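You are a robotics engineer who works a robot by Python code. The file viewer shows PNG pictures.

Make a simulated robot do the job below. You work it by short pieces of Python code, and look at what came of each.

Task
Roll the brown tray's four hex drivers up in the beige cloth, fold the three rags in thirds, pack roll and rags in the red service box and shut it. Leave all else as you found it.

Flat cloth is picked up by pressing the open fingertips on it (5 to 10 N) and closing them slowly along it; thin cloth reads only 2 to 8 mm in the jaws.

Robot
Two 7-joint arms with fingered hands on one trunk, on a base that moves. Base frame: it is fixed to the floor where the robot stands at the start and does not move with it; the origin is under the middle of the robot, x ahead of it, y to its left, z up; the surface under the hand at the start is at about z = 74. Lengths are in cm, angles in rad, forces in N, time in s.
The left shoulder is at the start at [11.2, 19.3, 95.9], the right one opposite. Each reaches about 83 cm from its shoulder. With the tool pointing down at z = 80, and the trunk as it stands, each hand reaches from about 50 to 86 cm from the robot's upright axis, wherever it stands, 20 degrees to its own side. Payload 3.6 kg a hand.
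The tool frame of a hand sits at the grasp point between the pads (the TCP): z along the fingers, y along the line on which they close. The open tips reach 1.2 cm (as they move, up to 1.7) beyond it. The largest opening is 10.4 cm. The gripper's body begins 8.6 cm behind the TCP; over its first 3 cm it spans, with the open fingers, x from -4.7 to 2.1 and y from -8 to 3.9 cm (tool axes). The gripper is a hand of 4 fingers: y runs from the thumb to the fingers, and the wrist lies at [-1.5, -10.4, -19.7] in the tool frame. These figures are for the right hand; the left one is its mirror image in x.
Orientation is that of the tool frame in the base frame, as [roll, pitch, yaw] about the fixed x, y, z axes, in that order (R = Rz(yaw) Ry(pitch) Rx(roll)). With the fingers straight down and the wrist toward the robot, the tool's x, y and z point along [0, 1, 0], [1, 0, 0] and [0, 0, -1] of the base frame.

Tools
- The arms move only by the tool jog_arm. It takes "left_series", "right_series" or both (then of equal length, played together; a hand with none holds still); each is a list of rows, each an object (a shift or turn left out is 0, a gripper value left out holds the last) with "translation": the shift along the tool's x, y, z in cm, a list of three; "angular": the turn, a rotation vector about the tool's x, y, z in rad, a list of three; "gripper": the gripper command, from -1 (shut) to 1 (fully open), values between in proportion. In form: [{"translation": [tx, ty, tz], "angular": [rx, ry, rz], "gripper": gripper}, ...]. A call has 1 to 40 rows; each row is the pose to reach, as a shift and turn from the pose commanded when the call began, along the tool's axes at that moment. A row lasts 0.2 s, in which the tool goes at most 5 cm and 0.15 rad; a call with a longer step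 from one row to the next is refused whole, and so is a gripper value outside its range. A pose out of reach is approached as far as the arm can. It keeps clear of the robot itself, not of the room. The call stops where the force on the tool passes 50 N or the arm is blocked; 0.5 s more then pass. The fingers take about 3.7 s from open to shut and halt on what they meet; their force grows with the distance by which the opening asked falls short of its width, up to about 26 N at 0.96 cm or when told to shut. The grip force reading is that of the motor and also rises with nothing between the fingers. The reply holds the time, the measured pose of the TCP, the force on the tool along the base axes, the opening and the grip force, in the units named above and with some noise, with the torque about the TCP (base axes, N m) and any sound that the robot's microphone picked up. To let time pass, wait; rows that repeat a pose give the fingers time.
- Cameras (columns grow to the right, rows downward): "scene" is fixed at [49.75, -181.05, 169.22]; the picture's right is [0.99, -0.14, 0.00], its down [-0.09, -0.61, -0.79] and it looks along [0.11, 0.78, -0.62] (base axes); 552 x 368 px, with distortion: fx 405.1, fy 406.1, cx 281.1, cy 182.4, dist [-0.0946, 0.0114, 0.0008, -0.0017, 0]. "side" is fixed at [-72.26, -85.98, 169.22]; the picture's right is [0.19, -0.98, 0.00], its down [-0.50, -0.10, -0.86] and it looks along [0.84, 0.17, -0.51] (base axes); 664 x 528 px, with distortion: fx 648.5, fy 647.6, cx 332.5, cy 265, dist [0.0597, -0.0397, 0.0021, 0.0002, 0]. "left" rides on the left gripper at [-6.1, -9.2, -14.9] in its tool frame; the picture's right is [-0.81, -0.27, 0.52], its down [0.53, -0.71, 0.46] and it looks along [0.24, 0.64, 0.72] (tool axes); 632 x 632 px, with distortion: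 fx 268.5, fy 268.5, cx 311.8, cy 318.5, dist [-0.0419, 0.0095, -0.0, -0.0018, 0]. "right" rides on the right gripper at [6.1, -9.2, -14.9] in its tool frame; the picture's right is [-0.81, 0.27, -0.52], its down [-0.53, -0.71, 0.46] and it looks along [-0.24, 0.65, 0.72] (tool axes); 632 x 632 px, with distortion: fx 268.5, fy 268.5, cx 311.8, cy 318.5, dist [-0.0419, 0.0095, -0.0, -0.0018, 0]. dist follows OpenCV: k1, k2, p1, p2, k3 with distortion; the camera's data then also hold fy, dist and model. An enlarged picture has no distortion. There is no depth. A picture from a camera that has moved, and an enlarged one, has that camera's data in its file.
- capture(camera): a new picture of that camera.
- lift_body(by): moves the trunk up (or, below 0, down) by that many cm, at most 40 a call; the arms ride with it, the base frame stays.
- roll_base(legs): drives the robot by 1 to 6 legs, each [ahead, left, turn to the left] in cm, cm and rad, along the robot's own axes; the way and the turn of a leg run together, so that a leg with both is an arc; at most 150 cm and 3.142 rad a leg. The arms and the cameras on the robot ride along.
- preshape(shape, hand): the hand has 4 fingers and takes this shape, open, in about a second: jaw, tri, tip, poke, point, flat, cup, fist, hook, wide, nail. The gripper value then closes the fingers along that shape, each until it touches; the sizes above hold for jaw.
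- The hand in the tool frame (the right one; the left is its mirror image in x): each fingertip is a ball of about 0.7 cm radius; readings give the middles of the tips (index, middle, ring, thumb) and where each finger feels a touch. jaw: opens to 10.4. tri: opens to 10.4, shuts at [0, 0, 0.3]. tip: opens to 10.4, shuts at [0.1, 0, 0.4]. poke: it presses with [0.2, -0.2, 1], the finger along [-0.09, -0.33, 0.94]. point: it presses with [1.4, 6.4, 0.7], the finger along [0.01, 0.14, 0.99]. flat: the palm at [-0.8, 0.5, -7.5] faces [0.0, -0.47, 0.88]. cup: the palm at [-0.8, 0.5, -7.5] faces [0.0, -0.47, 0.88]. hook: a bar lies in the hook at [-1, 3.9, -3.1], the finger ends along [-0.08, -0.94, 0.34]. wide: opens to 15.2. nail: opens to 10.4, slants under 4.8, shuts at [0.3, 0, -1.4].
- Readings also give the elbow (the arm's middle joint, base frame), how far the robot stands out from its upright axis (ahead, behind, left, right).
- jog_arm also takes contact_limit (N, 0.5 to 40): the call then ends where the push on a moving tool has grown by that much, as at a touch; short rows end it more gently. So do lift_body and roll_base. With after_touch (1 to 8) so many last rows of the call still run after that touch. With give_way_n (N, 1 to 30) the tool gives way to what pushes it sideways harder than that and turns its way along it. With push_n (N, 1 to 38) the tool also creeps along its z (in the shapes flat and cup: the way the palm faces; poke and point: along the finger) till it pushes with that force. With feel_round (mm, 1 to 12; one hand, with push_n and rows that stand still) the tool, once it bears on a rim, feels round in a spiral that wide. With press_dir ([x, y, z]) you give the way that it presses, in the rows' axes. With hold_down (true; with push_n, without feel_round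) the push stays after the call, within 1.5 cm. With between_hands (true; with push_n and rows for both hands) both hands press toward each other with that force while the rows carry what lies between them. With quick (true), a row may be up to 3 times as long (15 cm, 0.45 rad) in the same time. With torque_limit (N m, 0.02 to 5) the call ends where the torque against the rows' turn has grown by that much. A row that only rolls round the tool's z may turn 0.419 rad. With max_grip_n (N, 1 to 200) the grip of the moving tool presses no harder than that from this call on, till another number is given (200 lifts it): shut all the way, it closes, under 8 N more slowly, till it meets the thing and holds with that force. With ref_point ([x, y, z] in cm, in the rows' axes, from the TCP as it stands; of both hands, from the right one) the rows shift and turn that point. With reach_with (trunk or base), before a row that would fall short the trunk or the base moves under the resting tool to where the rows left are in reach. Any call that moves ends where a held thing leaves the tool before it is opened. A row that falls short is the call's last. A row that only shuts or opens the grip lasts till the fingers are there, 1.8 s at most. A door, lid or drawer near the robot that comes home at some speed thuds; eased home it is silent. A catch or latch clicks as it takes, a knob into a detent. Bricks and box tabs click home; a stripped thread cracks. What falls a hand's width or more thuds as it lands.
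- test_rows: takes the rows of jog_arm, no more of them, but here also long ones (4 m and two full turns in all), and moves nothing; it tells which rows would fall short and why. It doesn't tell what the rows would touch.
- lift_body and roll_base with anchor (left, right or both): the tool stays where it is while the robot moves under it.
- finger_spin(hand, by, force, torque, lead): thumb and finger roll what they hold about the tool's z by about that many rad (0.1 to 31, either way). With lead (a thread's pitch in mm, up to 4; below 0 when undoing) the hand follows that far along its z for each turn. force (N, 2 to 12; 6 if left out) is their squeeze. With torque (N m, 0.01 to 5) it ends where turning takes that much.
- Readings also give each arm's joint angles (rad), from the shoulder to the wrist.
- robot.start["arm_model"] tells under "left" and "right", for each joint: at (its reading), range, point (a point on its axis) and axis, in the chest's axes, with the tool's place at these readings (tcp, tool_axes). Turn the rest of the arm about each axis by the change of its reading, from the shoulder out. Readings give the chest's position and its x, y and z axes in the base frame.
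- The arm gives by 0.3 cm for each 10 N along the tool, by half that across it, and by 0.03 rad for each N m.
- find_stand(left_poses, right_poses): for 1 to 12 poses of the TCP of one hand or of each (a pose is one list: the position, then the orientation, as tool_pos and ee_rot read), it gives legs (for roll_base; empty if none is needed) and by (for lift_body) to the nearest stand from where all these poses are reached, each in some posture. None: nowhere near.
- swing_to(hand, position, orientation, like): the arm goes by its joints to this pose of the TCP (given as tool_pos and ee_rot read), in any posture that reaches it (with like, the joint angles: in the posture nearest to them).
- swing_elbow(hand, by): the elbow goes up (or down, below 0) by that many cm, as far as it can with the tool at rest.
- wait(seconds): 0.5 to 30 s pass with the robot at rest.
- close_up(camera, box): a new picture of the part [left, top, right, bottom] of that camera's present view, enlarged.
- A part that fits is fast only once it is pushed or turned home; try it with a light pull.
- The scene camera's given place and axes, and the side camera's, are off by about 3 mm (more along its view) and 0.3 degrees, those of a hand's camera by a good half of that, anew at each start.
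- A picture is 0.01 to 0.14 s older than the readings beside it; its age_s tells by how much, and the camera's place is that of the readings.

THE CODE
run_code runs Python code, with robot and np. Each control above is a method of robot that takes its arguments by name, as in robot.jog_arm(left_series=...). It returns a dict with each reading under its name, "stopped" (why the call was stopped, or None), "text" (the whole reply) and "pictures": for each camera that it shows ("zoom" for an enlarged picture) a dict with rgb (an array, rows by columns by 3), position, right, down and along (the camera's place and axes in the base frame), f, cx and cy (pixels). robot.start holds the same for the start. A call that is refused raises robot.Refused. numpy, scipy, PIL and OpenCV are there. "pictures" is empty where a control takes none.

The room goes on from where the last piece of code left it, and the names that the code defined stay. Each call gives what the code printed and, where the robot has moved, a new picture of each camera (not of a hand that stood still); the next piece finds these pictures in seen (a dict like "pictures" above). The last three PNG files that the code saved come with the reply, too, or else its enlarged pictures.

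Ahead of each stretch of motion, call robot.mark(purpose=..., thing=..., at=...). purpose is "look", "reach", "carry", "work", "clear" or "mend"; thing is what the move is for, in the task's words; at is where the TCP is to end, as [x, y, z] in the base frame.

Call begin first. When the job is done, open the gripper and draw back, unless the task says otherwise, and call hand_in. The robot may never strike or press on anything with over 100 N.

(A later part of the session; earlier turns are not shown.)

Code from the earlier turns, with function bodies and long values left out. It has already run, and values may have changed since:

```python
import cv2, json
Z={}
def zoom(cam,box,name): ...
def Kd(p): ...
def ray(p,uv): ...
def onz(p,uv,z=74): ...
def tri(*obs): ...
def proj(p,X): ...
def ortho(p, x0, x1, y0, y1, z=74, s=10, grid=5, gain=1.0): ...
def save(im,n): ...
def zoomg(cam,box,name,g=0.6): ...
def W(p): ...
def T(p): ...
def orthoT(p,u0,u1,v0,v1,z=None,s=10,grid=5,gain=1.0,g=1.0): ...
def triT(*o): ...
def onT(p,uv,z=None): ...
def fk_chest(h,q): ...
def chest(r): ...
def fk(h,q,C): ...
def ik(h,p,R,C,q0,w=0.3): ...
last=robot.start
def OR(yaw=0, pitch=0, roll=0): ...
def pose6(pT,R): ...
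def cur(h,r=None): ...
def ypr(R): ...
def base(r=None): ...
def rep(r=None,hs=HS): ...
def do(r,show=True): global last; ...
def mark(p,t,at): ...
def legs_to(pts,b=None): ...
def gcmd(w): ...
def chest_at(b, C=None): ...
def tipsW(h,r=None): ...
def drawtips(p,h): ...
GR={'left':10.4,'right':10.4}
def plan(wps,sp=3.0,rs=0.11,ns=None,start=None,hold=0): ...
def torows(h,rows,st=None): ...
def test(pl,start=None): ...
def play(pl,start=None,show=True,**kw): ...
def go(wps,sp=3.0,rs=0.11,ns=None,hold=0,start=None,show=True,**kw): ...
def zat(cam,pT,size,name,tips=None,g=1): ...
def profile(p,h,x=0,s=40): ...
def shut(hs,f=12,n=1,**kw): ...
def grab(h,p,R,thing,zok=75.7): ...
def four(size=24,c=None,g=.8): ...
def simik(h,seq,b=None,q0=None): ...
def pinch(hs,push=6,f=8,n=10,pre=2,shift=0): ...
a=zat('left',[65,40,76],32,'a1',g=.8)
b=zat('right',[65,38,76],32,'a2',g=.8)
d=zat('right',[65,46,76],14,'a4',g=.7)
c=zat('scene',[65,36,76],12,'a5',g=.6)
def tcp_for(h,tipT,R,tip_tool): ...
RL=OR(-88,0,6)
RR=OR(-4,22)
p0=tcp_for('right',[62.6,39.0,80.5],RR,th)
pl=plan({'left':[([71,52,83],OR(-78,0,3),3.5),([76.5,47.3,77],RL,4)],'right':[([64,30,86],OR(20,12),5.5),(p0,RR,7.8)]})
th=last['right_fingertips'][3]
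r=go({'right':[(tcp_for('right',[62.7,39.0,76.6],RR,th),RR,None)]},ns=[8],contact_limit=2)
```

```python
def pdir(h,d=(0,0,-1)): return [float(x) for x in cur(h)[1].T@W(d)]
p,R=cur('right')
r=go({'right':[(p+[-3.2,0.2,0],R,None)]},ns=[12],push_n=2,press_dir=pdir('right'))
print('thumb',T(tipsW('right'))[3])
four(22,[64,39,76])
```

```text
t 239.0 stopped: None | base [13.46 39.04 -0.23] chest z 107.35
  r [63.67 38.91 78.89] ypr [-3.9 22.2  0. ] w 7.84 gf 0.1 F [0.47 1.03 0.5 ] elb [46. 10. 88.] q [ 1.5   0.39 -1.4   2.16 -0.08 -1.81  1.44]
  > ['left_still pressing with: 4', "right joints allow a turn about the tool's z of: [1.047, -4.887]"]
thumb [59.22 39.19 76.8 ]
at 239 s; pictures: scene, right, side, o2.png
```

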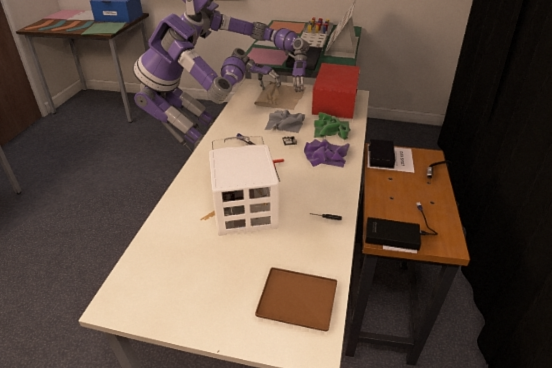

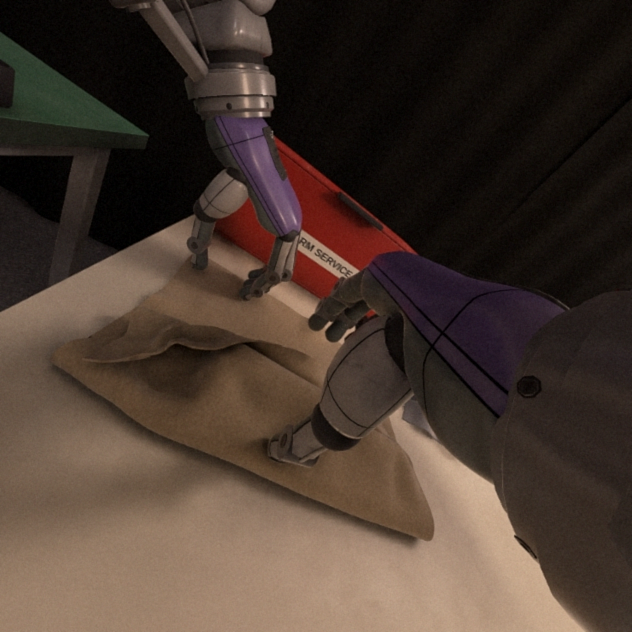

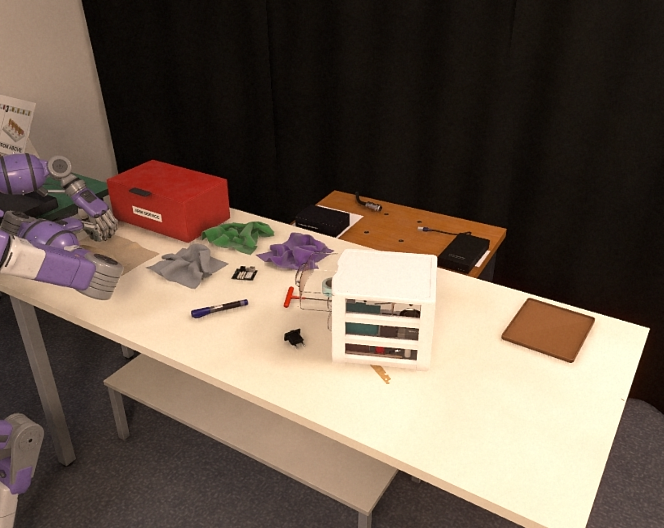

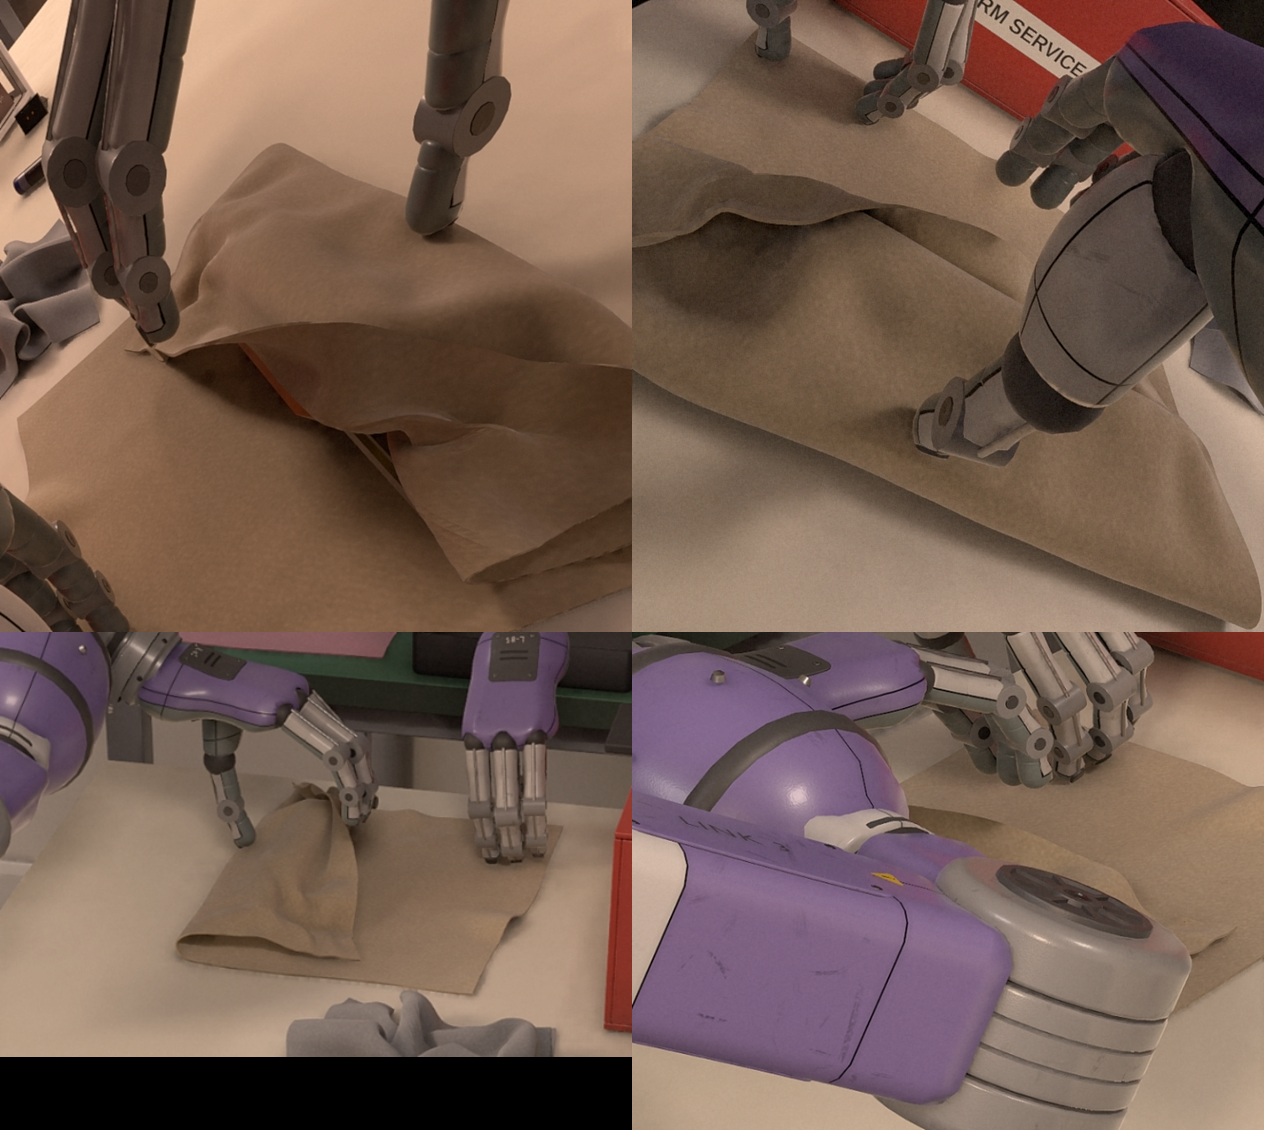

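```python
a=zat('left',[64,42,76],34,'a1',g=.7);b=zat('right',[64,40,76],34,'a2',g=.7)
save(np.hstack([orthoT(a,52,84,21,56,z=74.3,s=18,grid=2,g=.7),orthoT(b,52,84,21,56,z=74.3,s=18,grid=2,g=.7)]),'o1')
save(np.hstack([a['im'],b['im']]),'o2')
c=zat('scene',[63,33,76],12,'a5',g=.6);save(c['im'],'o3')
```

```text
at 239 s; pictures: o1.png, o2.png, o3.png
```

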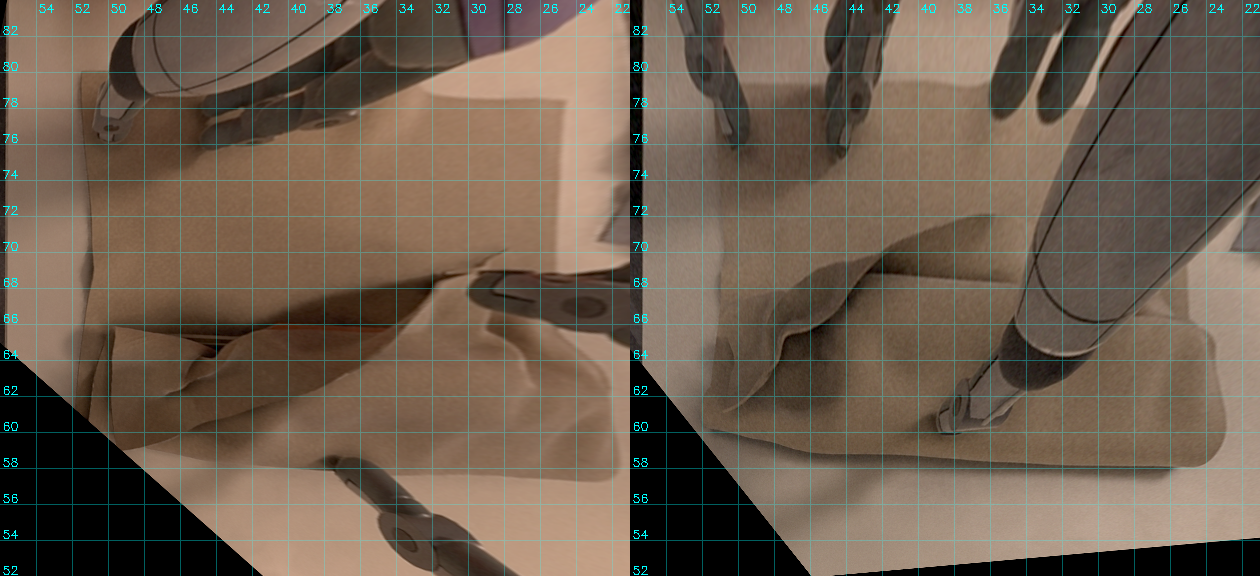

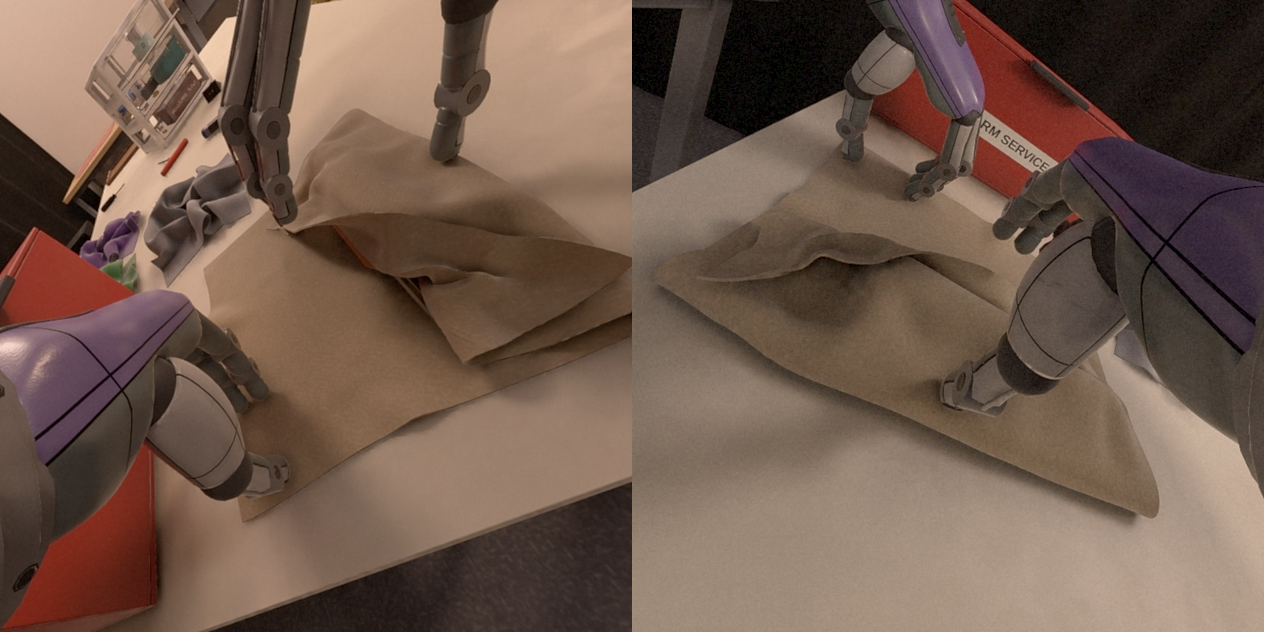

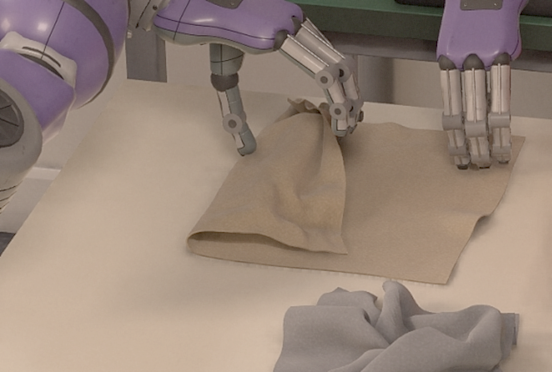

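```python
a=zat('left',[63,48,76.5],13,'a1',g=.7);b=zat('right',[63,48,76.5],13,'a2',g=.7)
save(np.hstack([a['im'],b['im']]),'o2')
```

```text
at 239 s; pictures: o2.png
```

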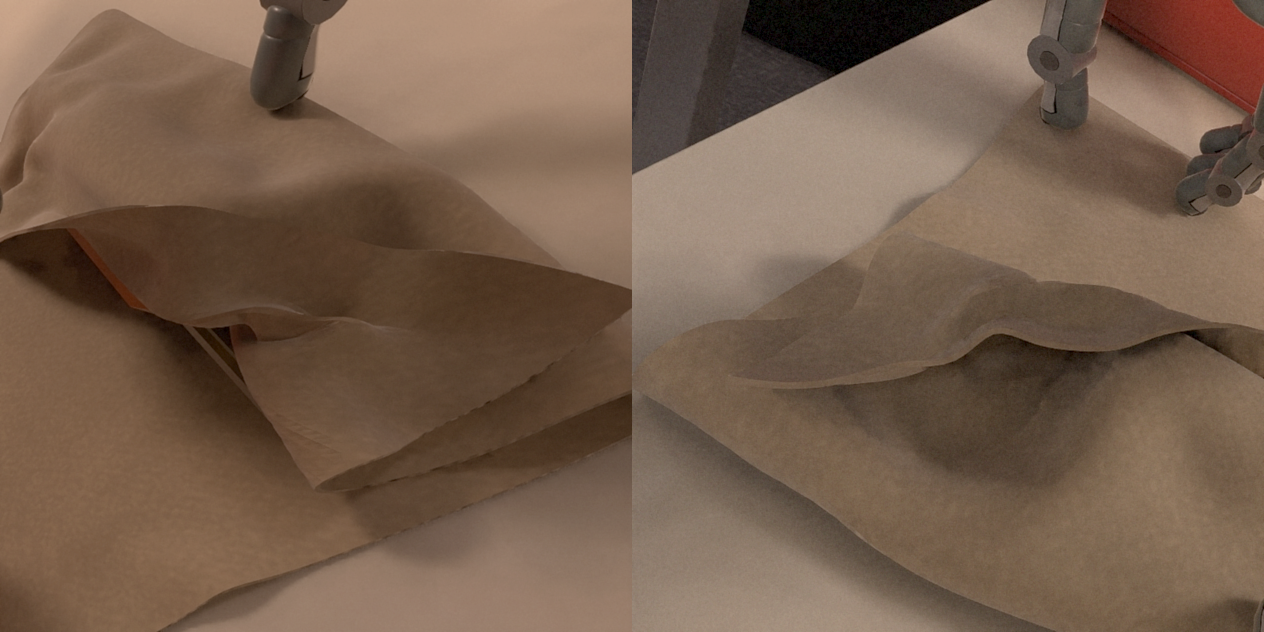

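```python
def curve(pa,A,pb,B):
    B=np.array(B,float);Bd=np.vstack([np.linspace(B[i],B[i+1],15) for i in range(len(B)-1)])
    for a_ in A:
        best=min((triT((pa,a_),(pb,tuple(b_))) for b_ in Bd),key=lambda r:r[1].sum());print(a_,best[0],best[1].sum().round(2))
curve(Z['a1'],[(80,214),(150,206),(250,218),(350,238),(400,249),(500,256),(600,278),(631,290)],Z['a2'],[(631,330),(600,326),(520,342),(460,351),(400,338),(360,334),(330,357),(280,375),(200,385),(140,388),(98,377)])
print(triT((Z['a1'],(316,488)),(Z['a2'],(262,231))))
```

```text
(80, 214) [65.9  41.43 78.49] 1.17
(150, 206) [64.74 42.37 78.56] 0.02
(250, 218) [63.35 44.39 77.87] 0.03
(350, 238) [62.41 46.38 77.46] 0.0
(400, 249) [61.98 47.22 77.21] 0.0
(500, 256) [60.82 48.23 76.49] 0.01
(600, 278) [60.12 49.53 76.02] 0.01
(631, 290) [60.02 50.   75.93] 0.01
(array([65.91, 50.33, 75.38]), array([0.23, 0.23]))
at 239 s; pictures: none, as the robot has not moved
```

```python
mark('mend','beige cloth',[70,49.5,76])
RL=OR(-90,0,-7)
r=go({'left':[([75,49,79],OR(-89,0,3),None),([66,51,82.5],OR(-90,0,-3),None),([58.5,50,80.5],RL,None),([57.2,49.5,77.6],RL,None),([59,49.5,77.3],RL,None),([66,49.5,77.2],RL,None),([70,49.5,75.9],RL,None)]},ns=[3,4,4,3,2,6,4])
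four(26,[64,42,76])
```

```text
t 244.9 stopped: None | base [13.46 39.04 -0.23] chest z 107.4
  l [70.02 49.55 75.75] ypr [-89.8  -0.3  -7. ] w 4.01 gf 0.2 F [-0.08 -0.35  0.3 ] elb [48. 73. 97.] q [ 1.8   0.6  -1.28  1.21  1.87 -1.29 -1.05]
  > ["left joints allow a turn about the tool's z of: [0.873, -3.84]"]
at 245 s; pictures: scene, left, side, o2.png
```

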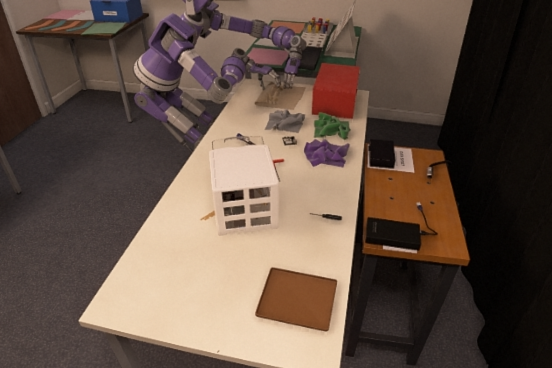

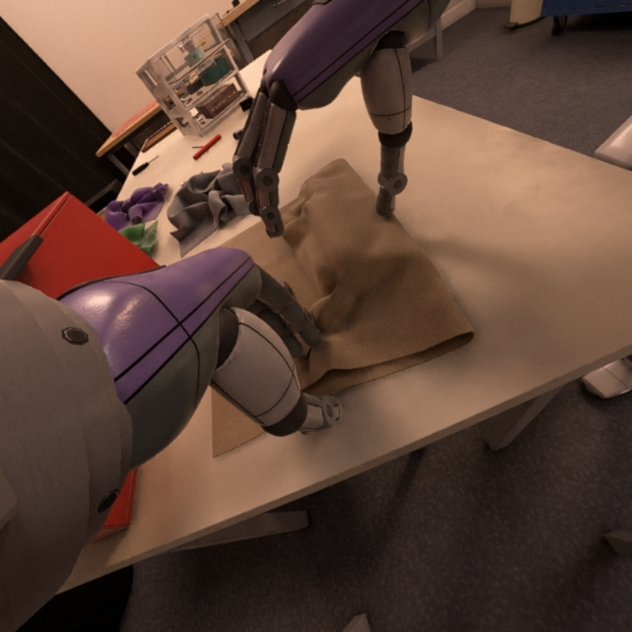

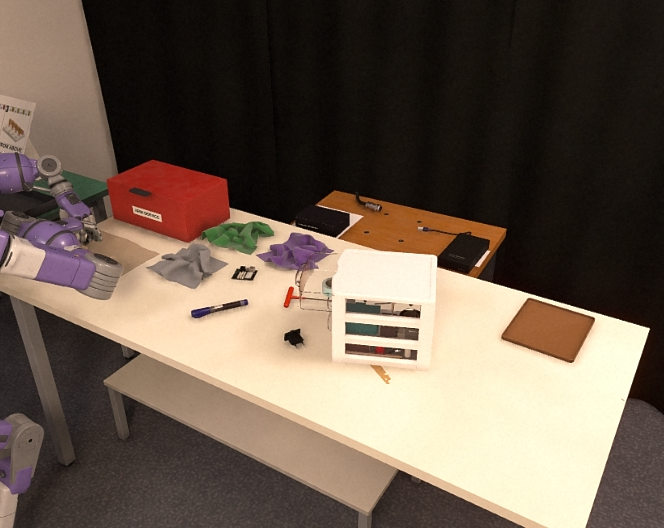

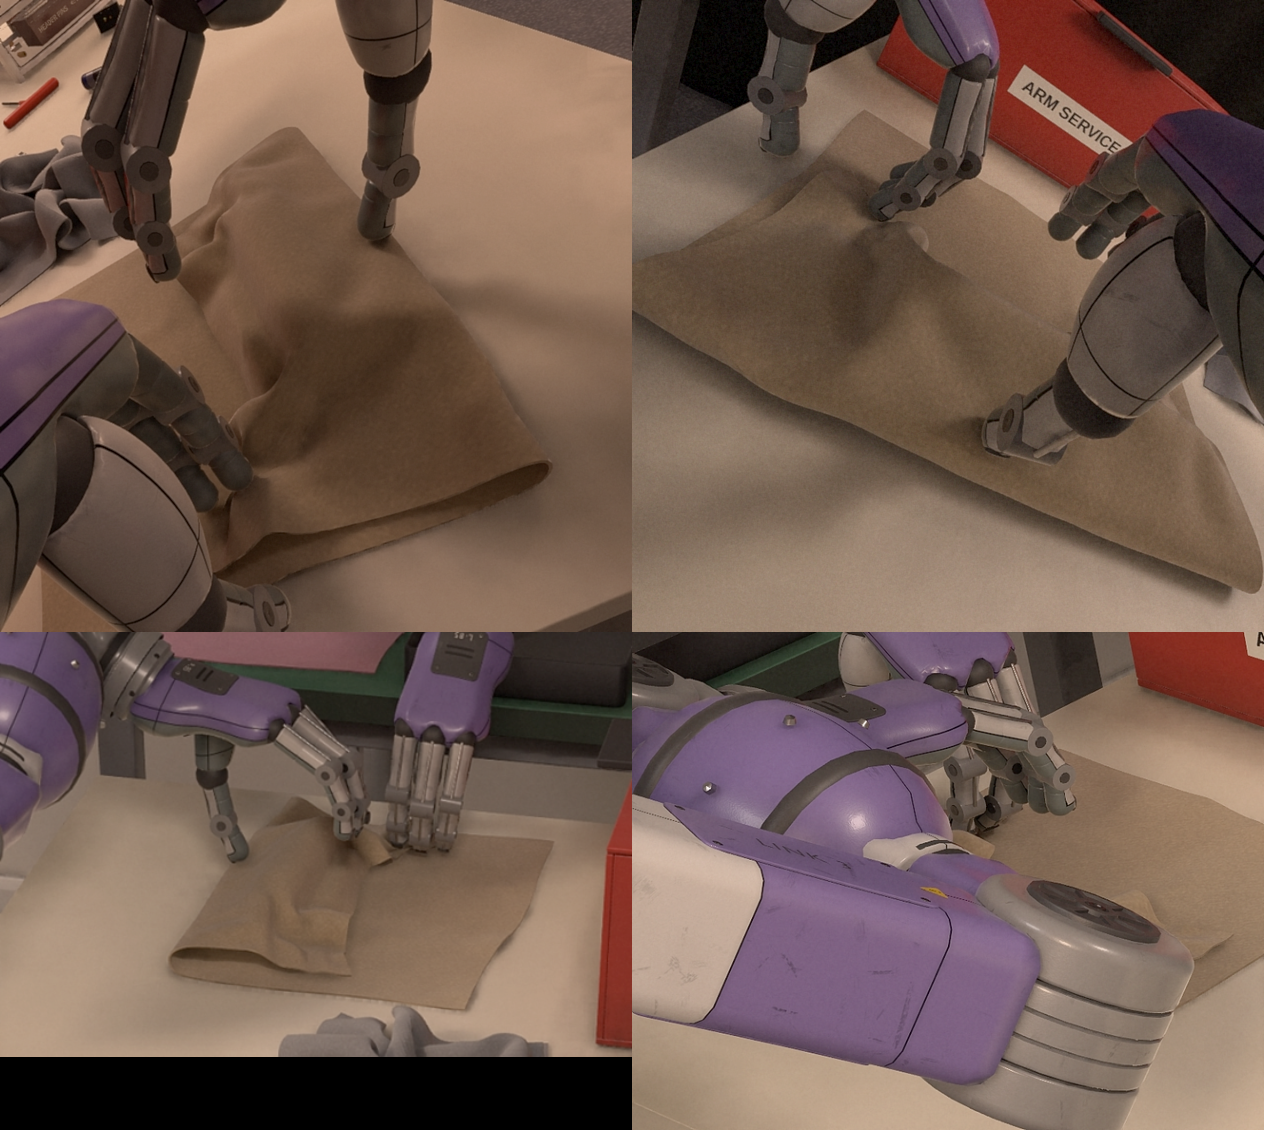

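```python
mark('work','beige cloth',[76.5,44,75.2])
RL=OR(-88,0,3)
go({'left':[([72,49,77.6],OR(-89,0,-3),None),([76,45,77.3],RL,None),([76.5,44,75.4],RL,None)]},ns=[3,3,3],show=False)
r=robot.jog_arm(left_series=[{},{},{}],push_n=5,hold_down=True);do(r,False);rep(last,['left'])
def hand_from_tips(h,thumb,finger,yaw):
    """thumb & finger ball centres (u,z) at given v; returns TCP,R,opening"""
    (tu,tv,tz),(fu,fz)=thumb,finger
    d=np.hypot(fu-tu,fz-tz);p=np.degrees(np.arctan2(fz-tz,fu-tu));R=OR(yaw,p)
    return tcp_for(h,[tu,tv,tz],R,[0,-d/2,.33]),R,d-1.47
mark('reach','beige cloth with hex drivers',[62,38.8,76.5])
w1=hand_from_tips('right',(57.6,39.2,76.5),(67.6,79.6),-4)
w2=hand_from_tips('right',(57.0,39.2,75.3),(67.5,77.0),-4)
print(w1[0],ypr(w1[1]),w1[2],w2[0],ypr(w2[1]),w2[2])
r=go({'right':[w1,w2]},ns=[5,5],contact_limit=4)
print(T(tipsW('right')))
four(24,[63,40,76])
```

```text
t 248.1 stopped: None | base [13.46 39.04 -0.23] chest z 107.41
  l [76.51 43.89 75.19] ypr [-88.2   0.2   3.2] w 4.01 gf 0.0 F [ 0.49 -0.46  4.4 ] elb [51. 67. 97.] q [ 1.82  0.4  -1.25  1.    1.75 -1.16 -1.12]
  > ['left_mean force: [0.11, -0.36, 2.79]', 'left_still pressing with: 5', 'left_touch: [[-1.07, 2.79, 1.22], -, -, -]', 'right_mean force: [0.9, 0.7, 0.41]', "left joints allow a turn about the tool's z of: [0.349, -2.443]"]
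[62.49 38.86 78.37] [-4.   17.22  0.  ] 8.999479452198175 [62.18 38.84 76.48] [-4.   9.2  0. ] 9.166728820459793
t 250.6 stopped: None | base [13.46 39.04 -0.23] chest z 107.4
  r [62.17 38.85 76.51] ypr [-3.8  8.9  0.1] w 9.11 gf 0.1 F [0.39 0.68 0.4 ] elb [46. 10. 87.] q [ 1.46  0.38 -1.28  2.12  0.15 -1.81  1.38]
  > ['left_still pressing with: 5', 'left_touch: [[-1.01, 2.82, 1.22], -, -, -]', "right joints allow a turn about the tool's z of: [0.349, -4.538]"]
[[67.43 39.03 76.98]
 [67.27 37.41 76.97]
 [67.19 35.68 77.28]
 [56.92 39.16 75.36]]
at 251 s; pictures: scene, right, left, side, o2.png
```

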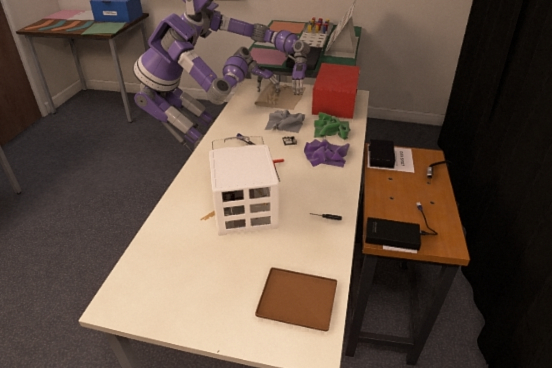

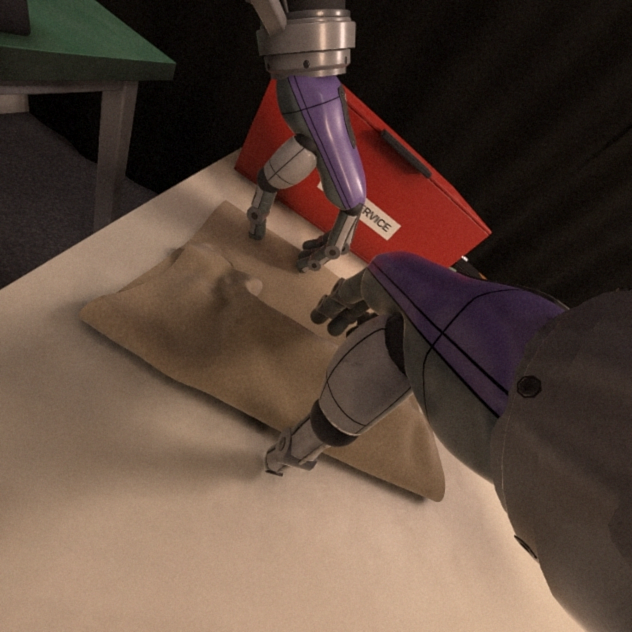

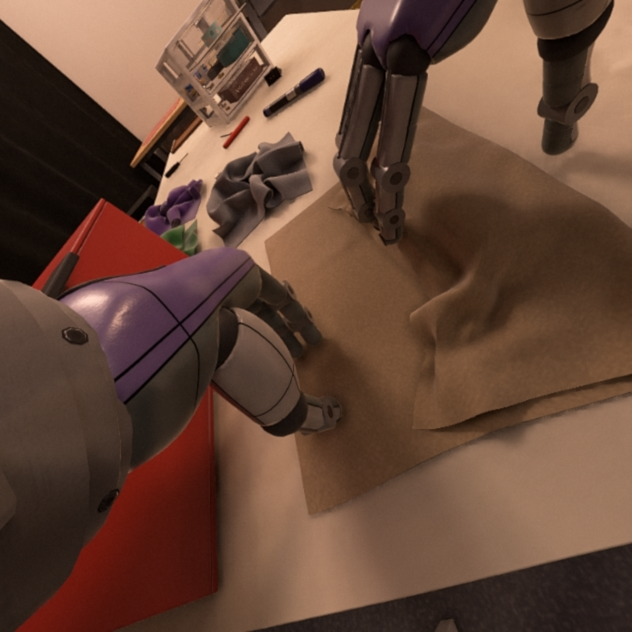

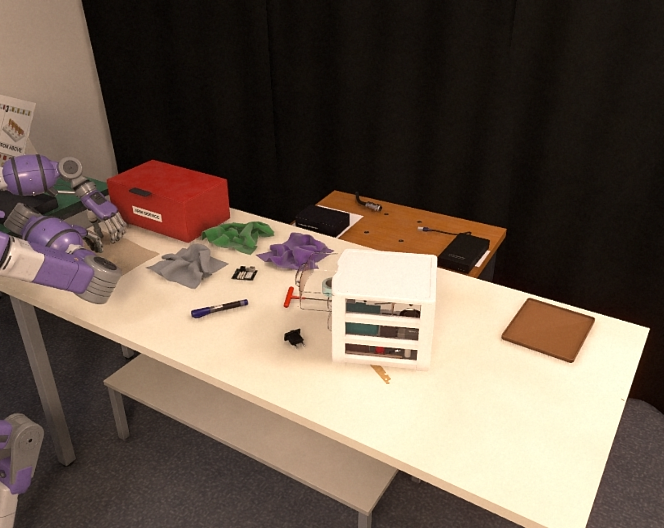

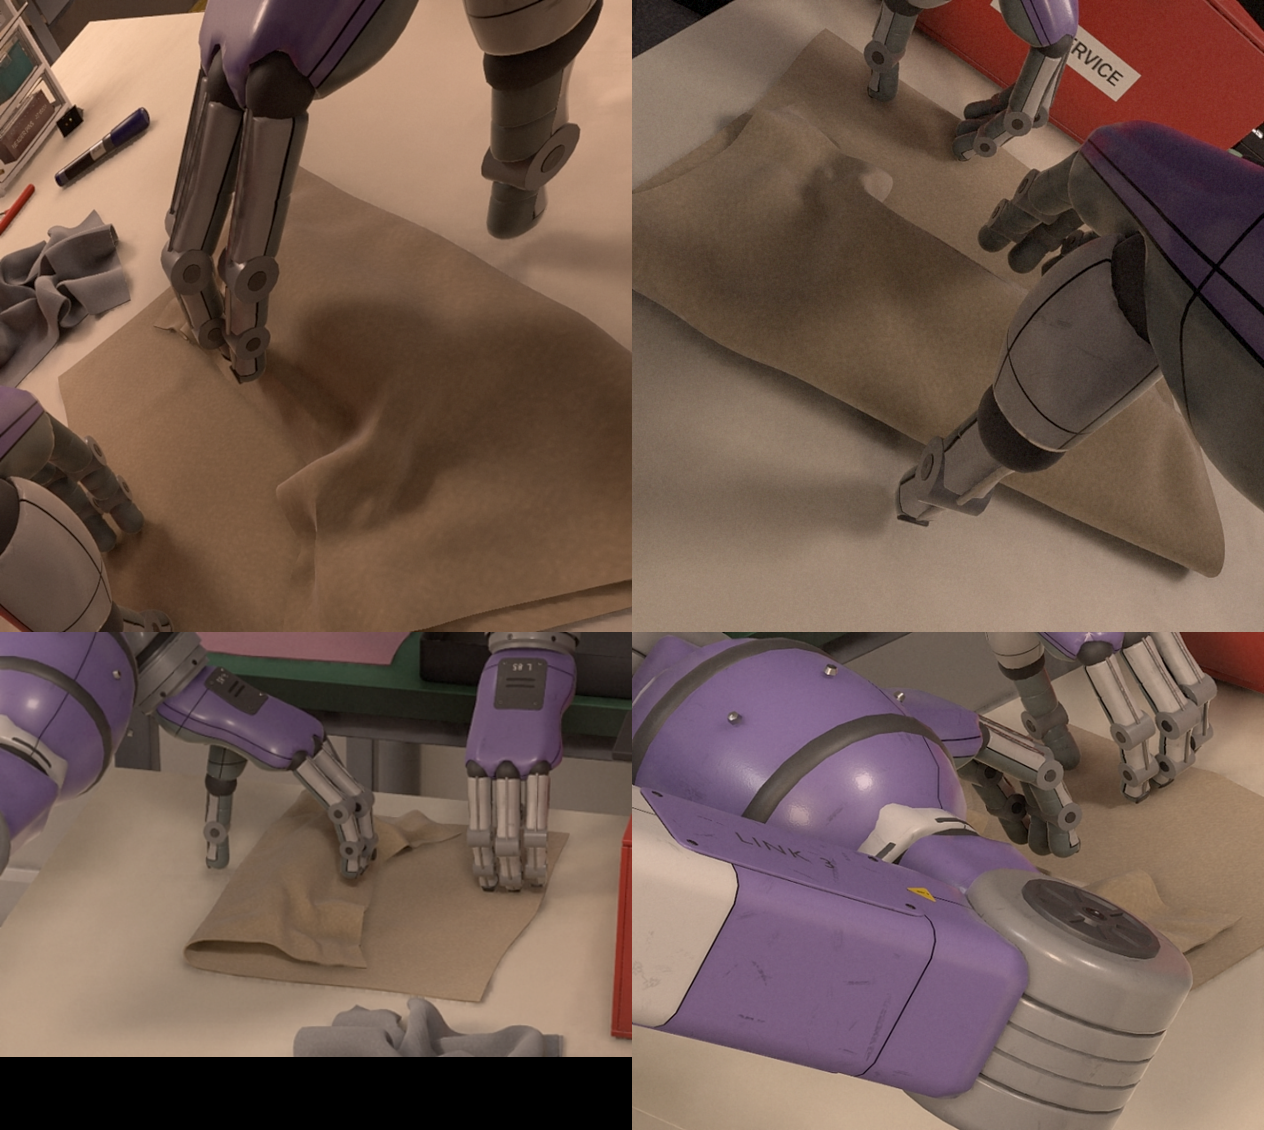

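```python
mark('work','beige cloth with hex drivers',[62,38.8,77])
w1=hand_from_tips('right',(58.5,39.1,75.1),(66.7,76.5),-4)
r=go({'right':[w1,(None,None,0.0)]},ns=[6,1],hold=1,max_grip_n=5)
print(T(tipsW('right')))
four(24,[63,40,76])
```

```text
t 254.7 stopped: None | base [13.46 39.04 -0.23] chest z 107.4
  r [62.53 38.84 76.36] ypr [-3.9 10.  -0.2] w 3.3 gf 4.9 F [0.24 0.51 6.1 ] elb [46. 10. 87.] q [ 1.46  0.38 -1.29  2.11  0.13 -1.8   1.38]
  > ['left_mean force: [0.37, -0.05, 5.01]', 'left_still pressing with: 5', 'left_touch: [[-0.99, 2.72, 1.22], -, -, -]', 'right_mean force: [-0.01, 0.24, 9.06]', 'right_touch: [[0.72, 1.43, 0.85], -, -, -]', "right joints allow a turn about the tool's z of: [0.349, -4.538]"]
[[64.38 39.29 76.31]
 [64.49 37.64 76.37]
 [63.82 35.95 76.64]
 [59.88 39.11 75.75]]
at 257 s; pictures: scene, right, left, side, o2.png
```

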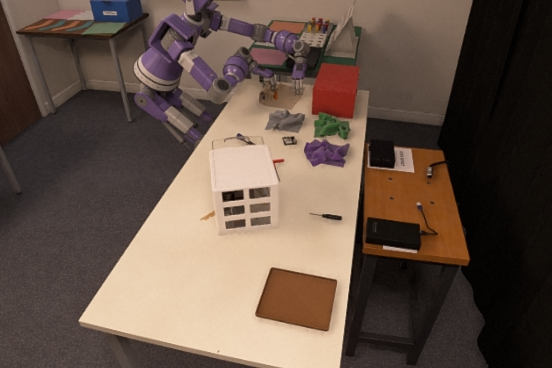

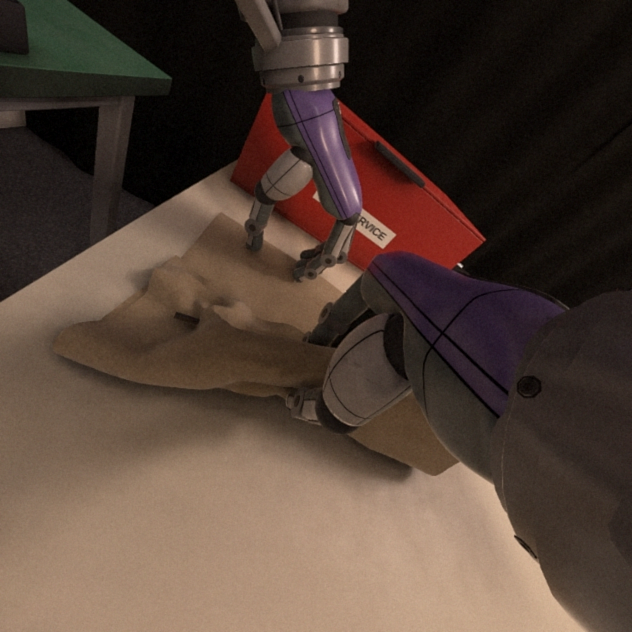

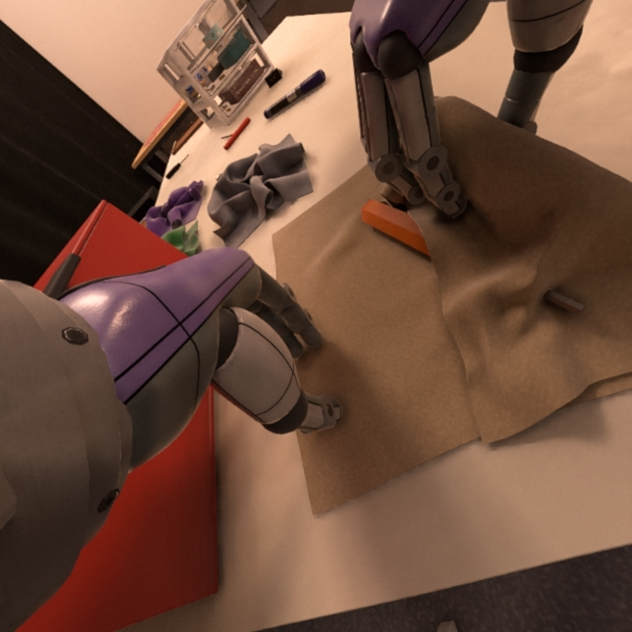

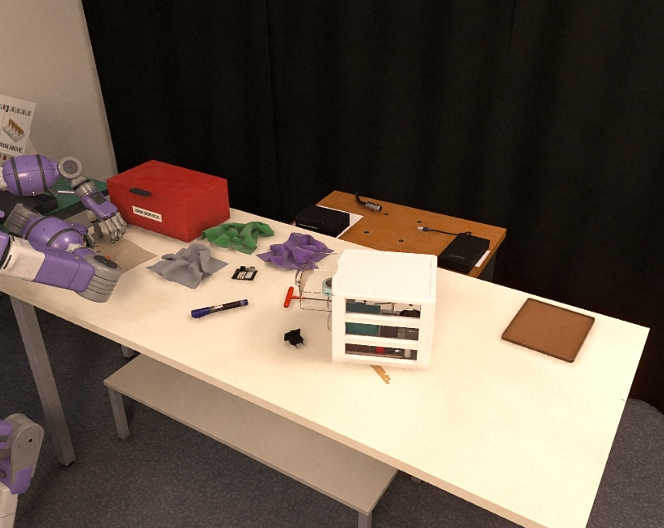

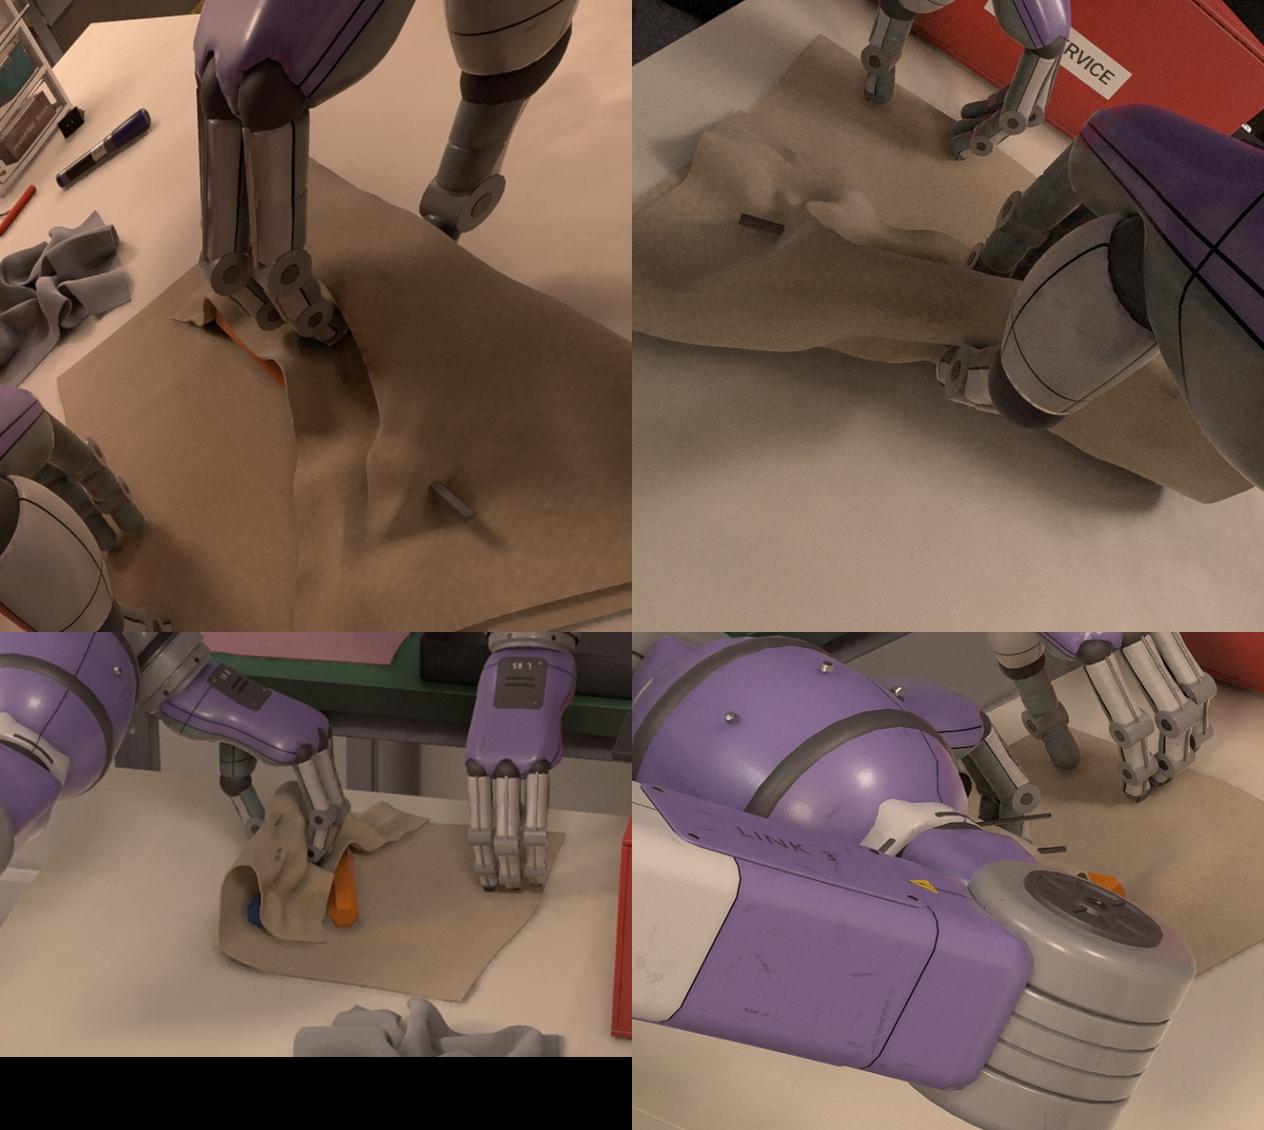

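```python
a=zat('left',[64,38,76],26,'a1',g=.7);b=zat('right',[63,43,76],22,'a2',g=.7)
save(np.hstack([a['im'],b['im']]),'o2')
c=zat('scene',[63,33,76],10,'a5',g=.6);d=zat('side',[65,31,77],12,'a6',g=.8);save(np.hstack([cv2.resize(c['im'],(786,524)),d['im']]),'o3')
a=zat('left',[64,42,76],36,'a3',g=.7)
save(orthoT(a,52,84,21,56,z=75,s=18,grid=2,g=.7),'o1')
```

```text
at 257 s; pictures: o2.png, o3.png, o1.png
```

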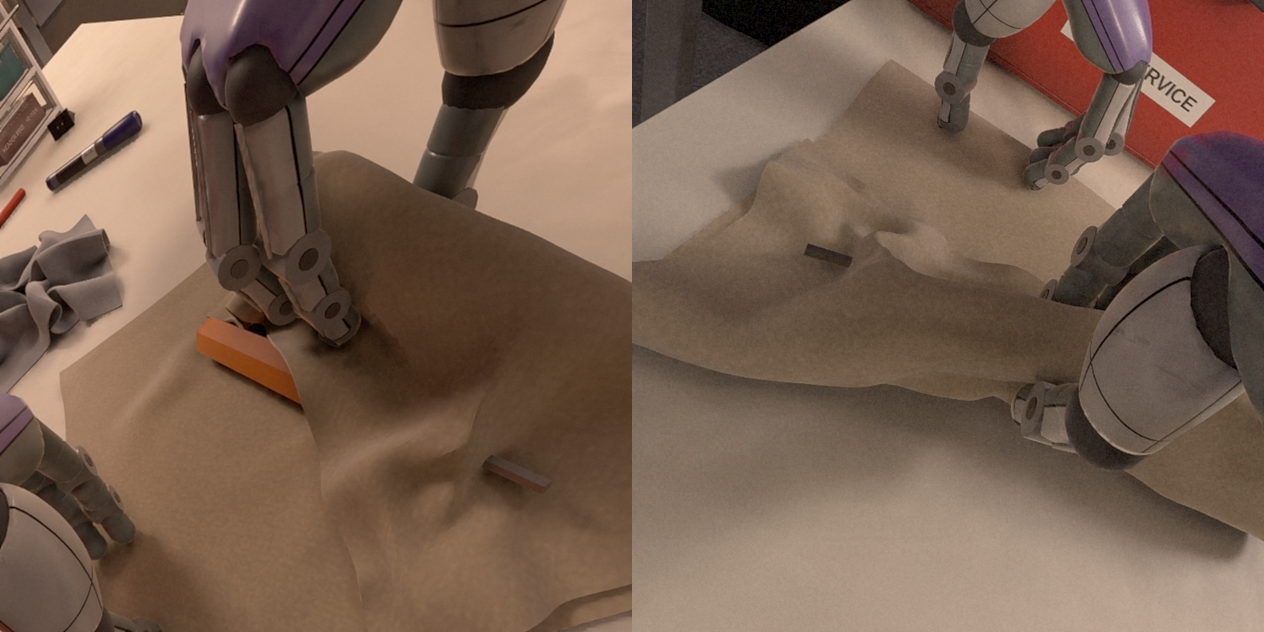

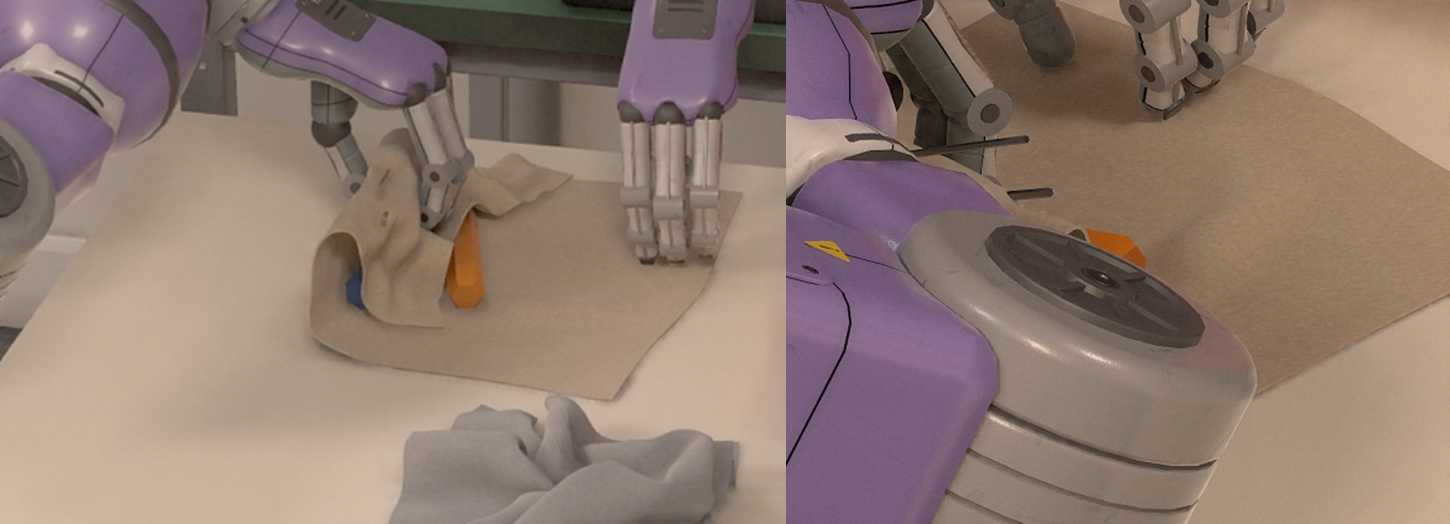

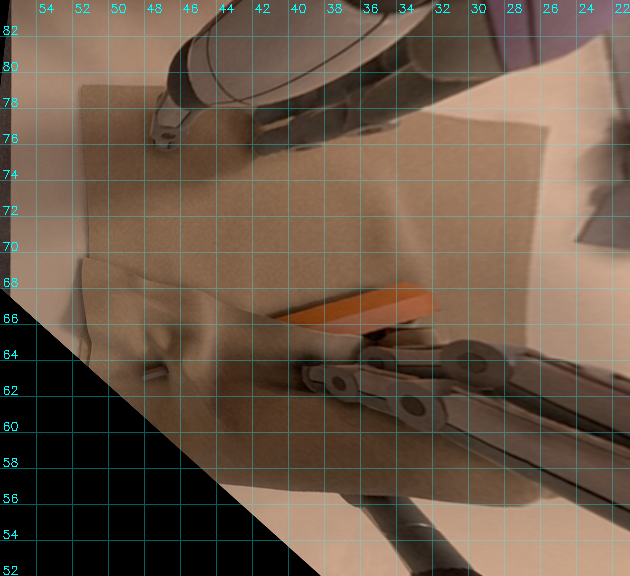

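```python
mark('mend','beige cloth with hex drivers',[60,30,85])
p,R=cur('right');GR['right']=3.3
r=go({'right':[(p+[0,0,.4],R,4.5),(p+[0,0,1.2],R,7.0),(p+[0,0,5],R,7.0),([60,27,86],OR(30,5),5.5)]},ns=[2,4,4,6],max_grip_n=12)
four(30,[63,39,76])
a=zat('left',[64,42,76],36,'a3',g=.7);b=zat('right',[64,38,76],36,'a4',g=.7)
save(np.hstack([orthoT(a,52,84,21,56,z=75,s=18,grid=2,g=.7),orthoT(b,52,84,21,56,z=75,s=18,grid=2,g=.7)]),'o1')
```

```text
t 260.8 stopped: None | base [13.46 39.04 -0.23] chest z 107.34
  r [60.13 27.15 86.35] ypr [30.5  6.  -0.2] w 5.45 gf 0.0 F [0.27 0.42 0.6 ] elb [39. -6. 97.] q [ 1.55  1.   -0.92  2.38  0.93 -1.29  0.71]
  > ["right joints allow a turn about the tool's z of: [1.92, -3.84]"]
at 261 s; pictures: scene, right, side, o2.png, o1.png
```

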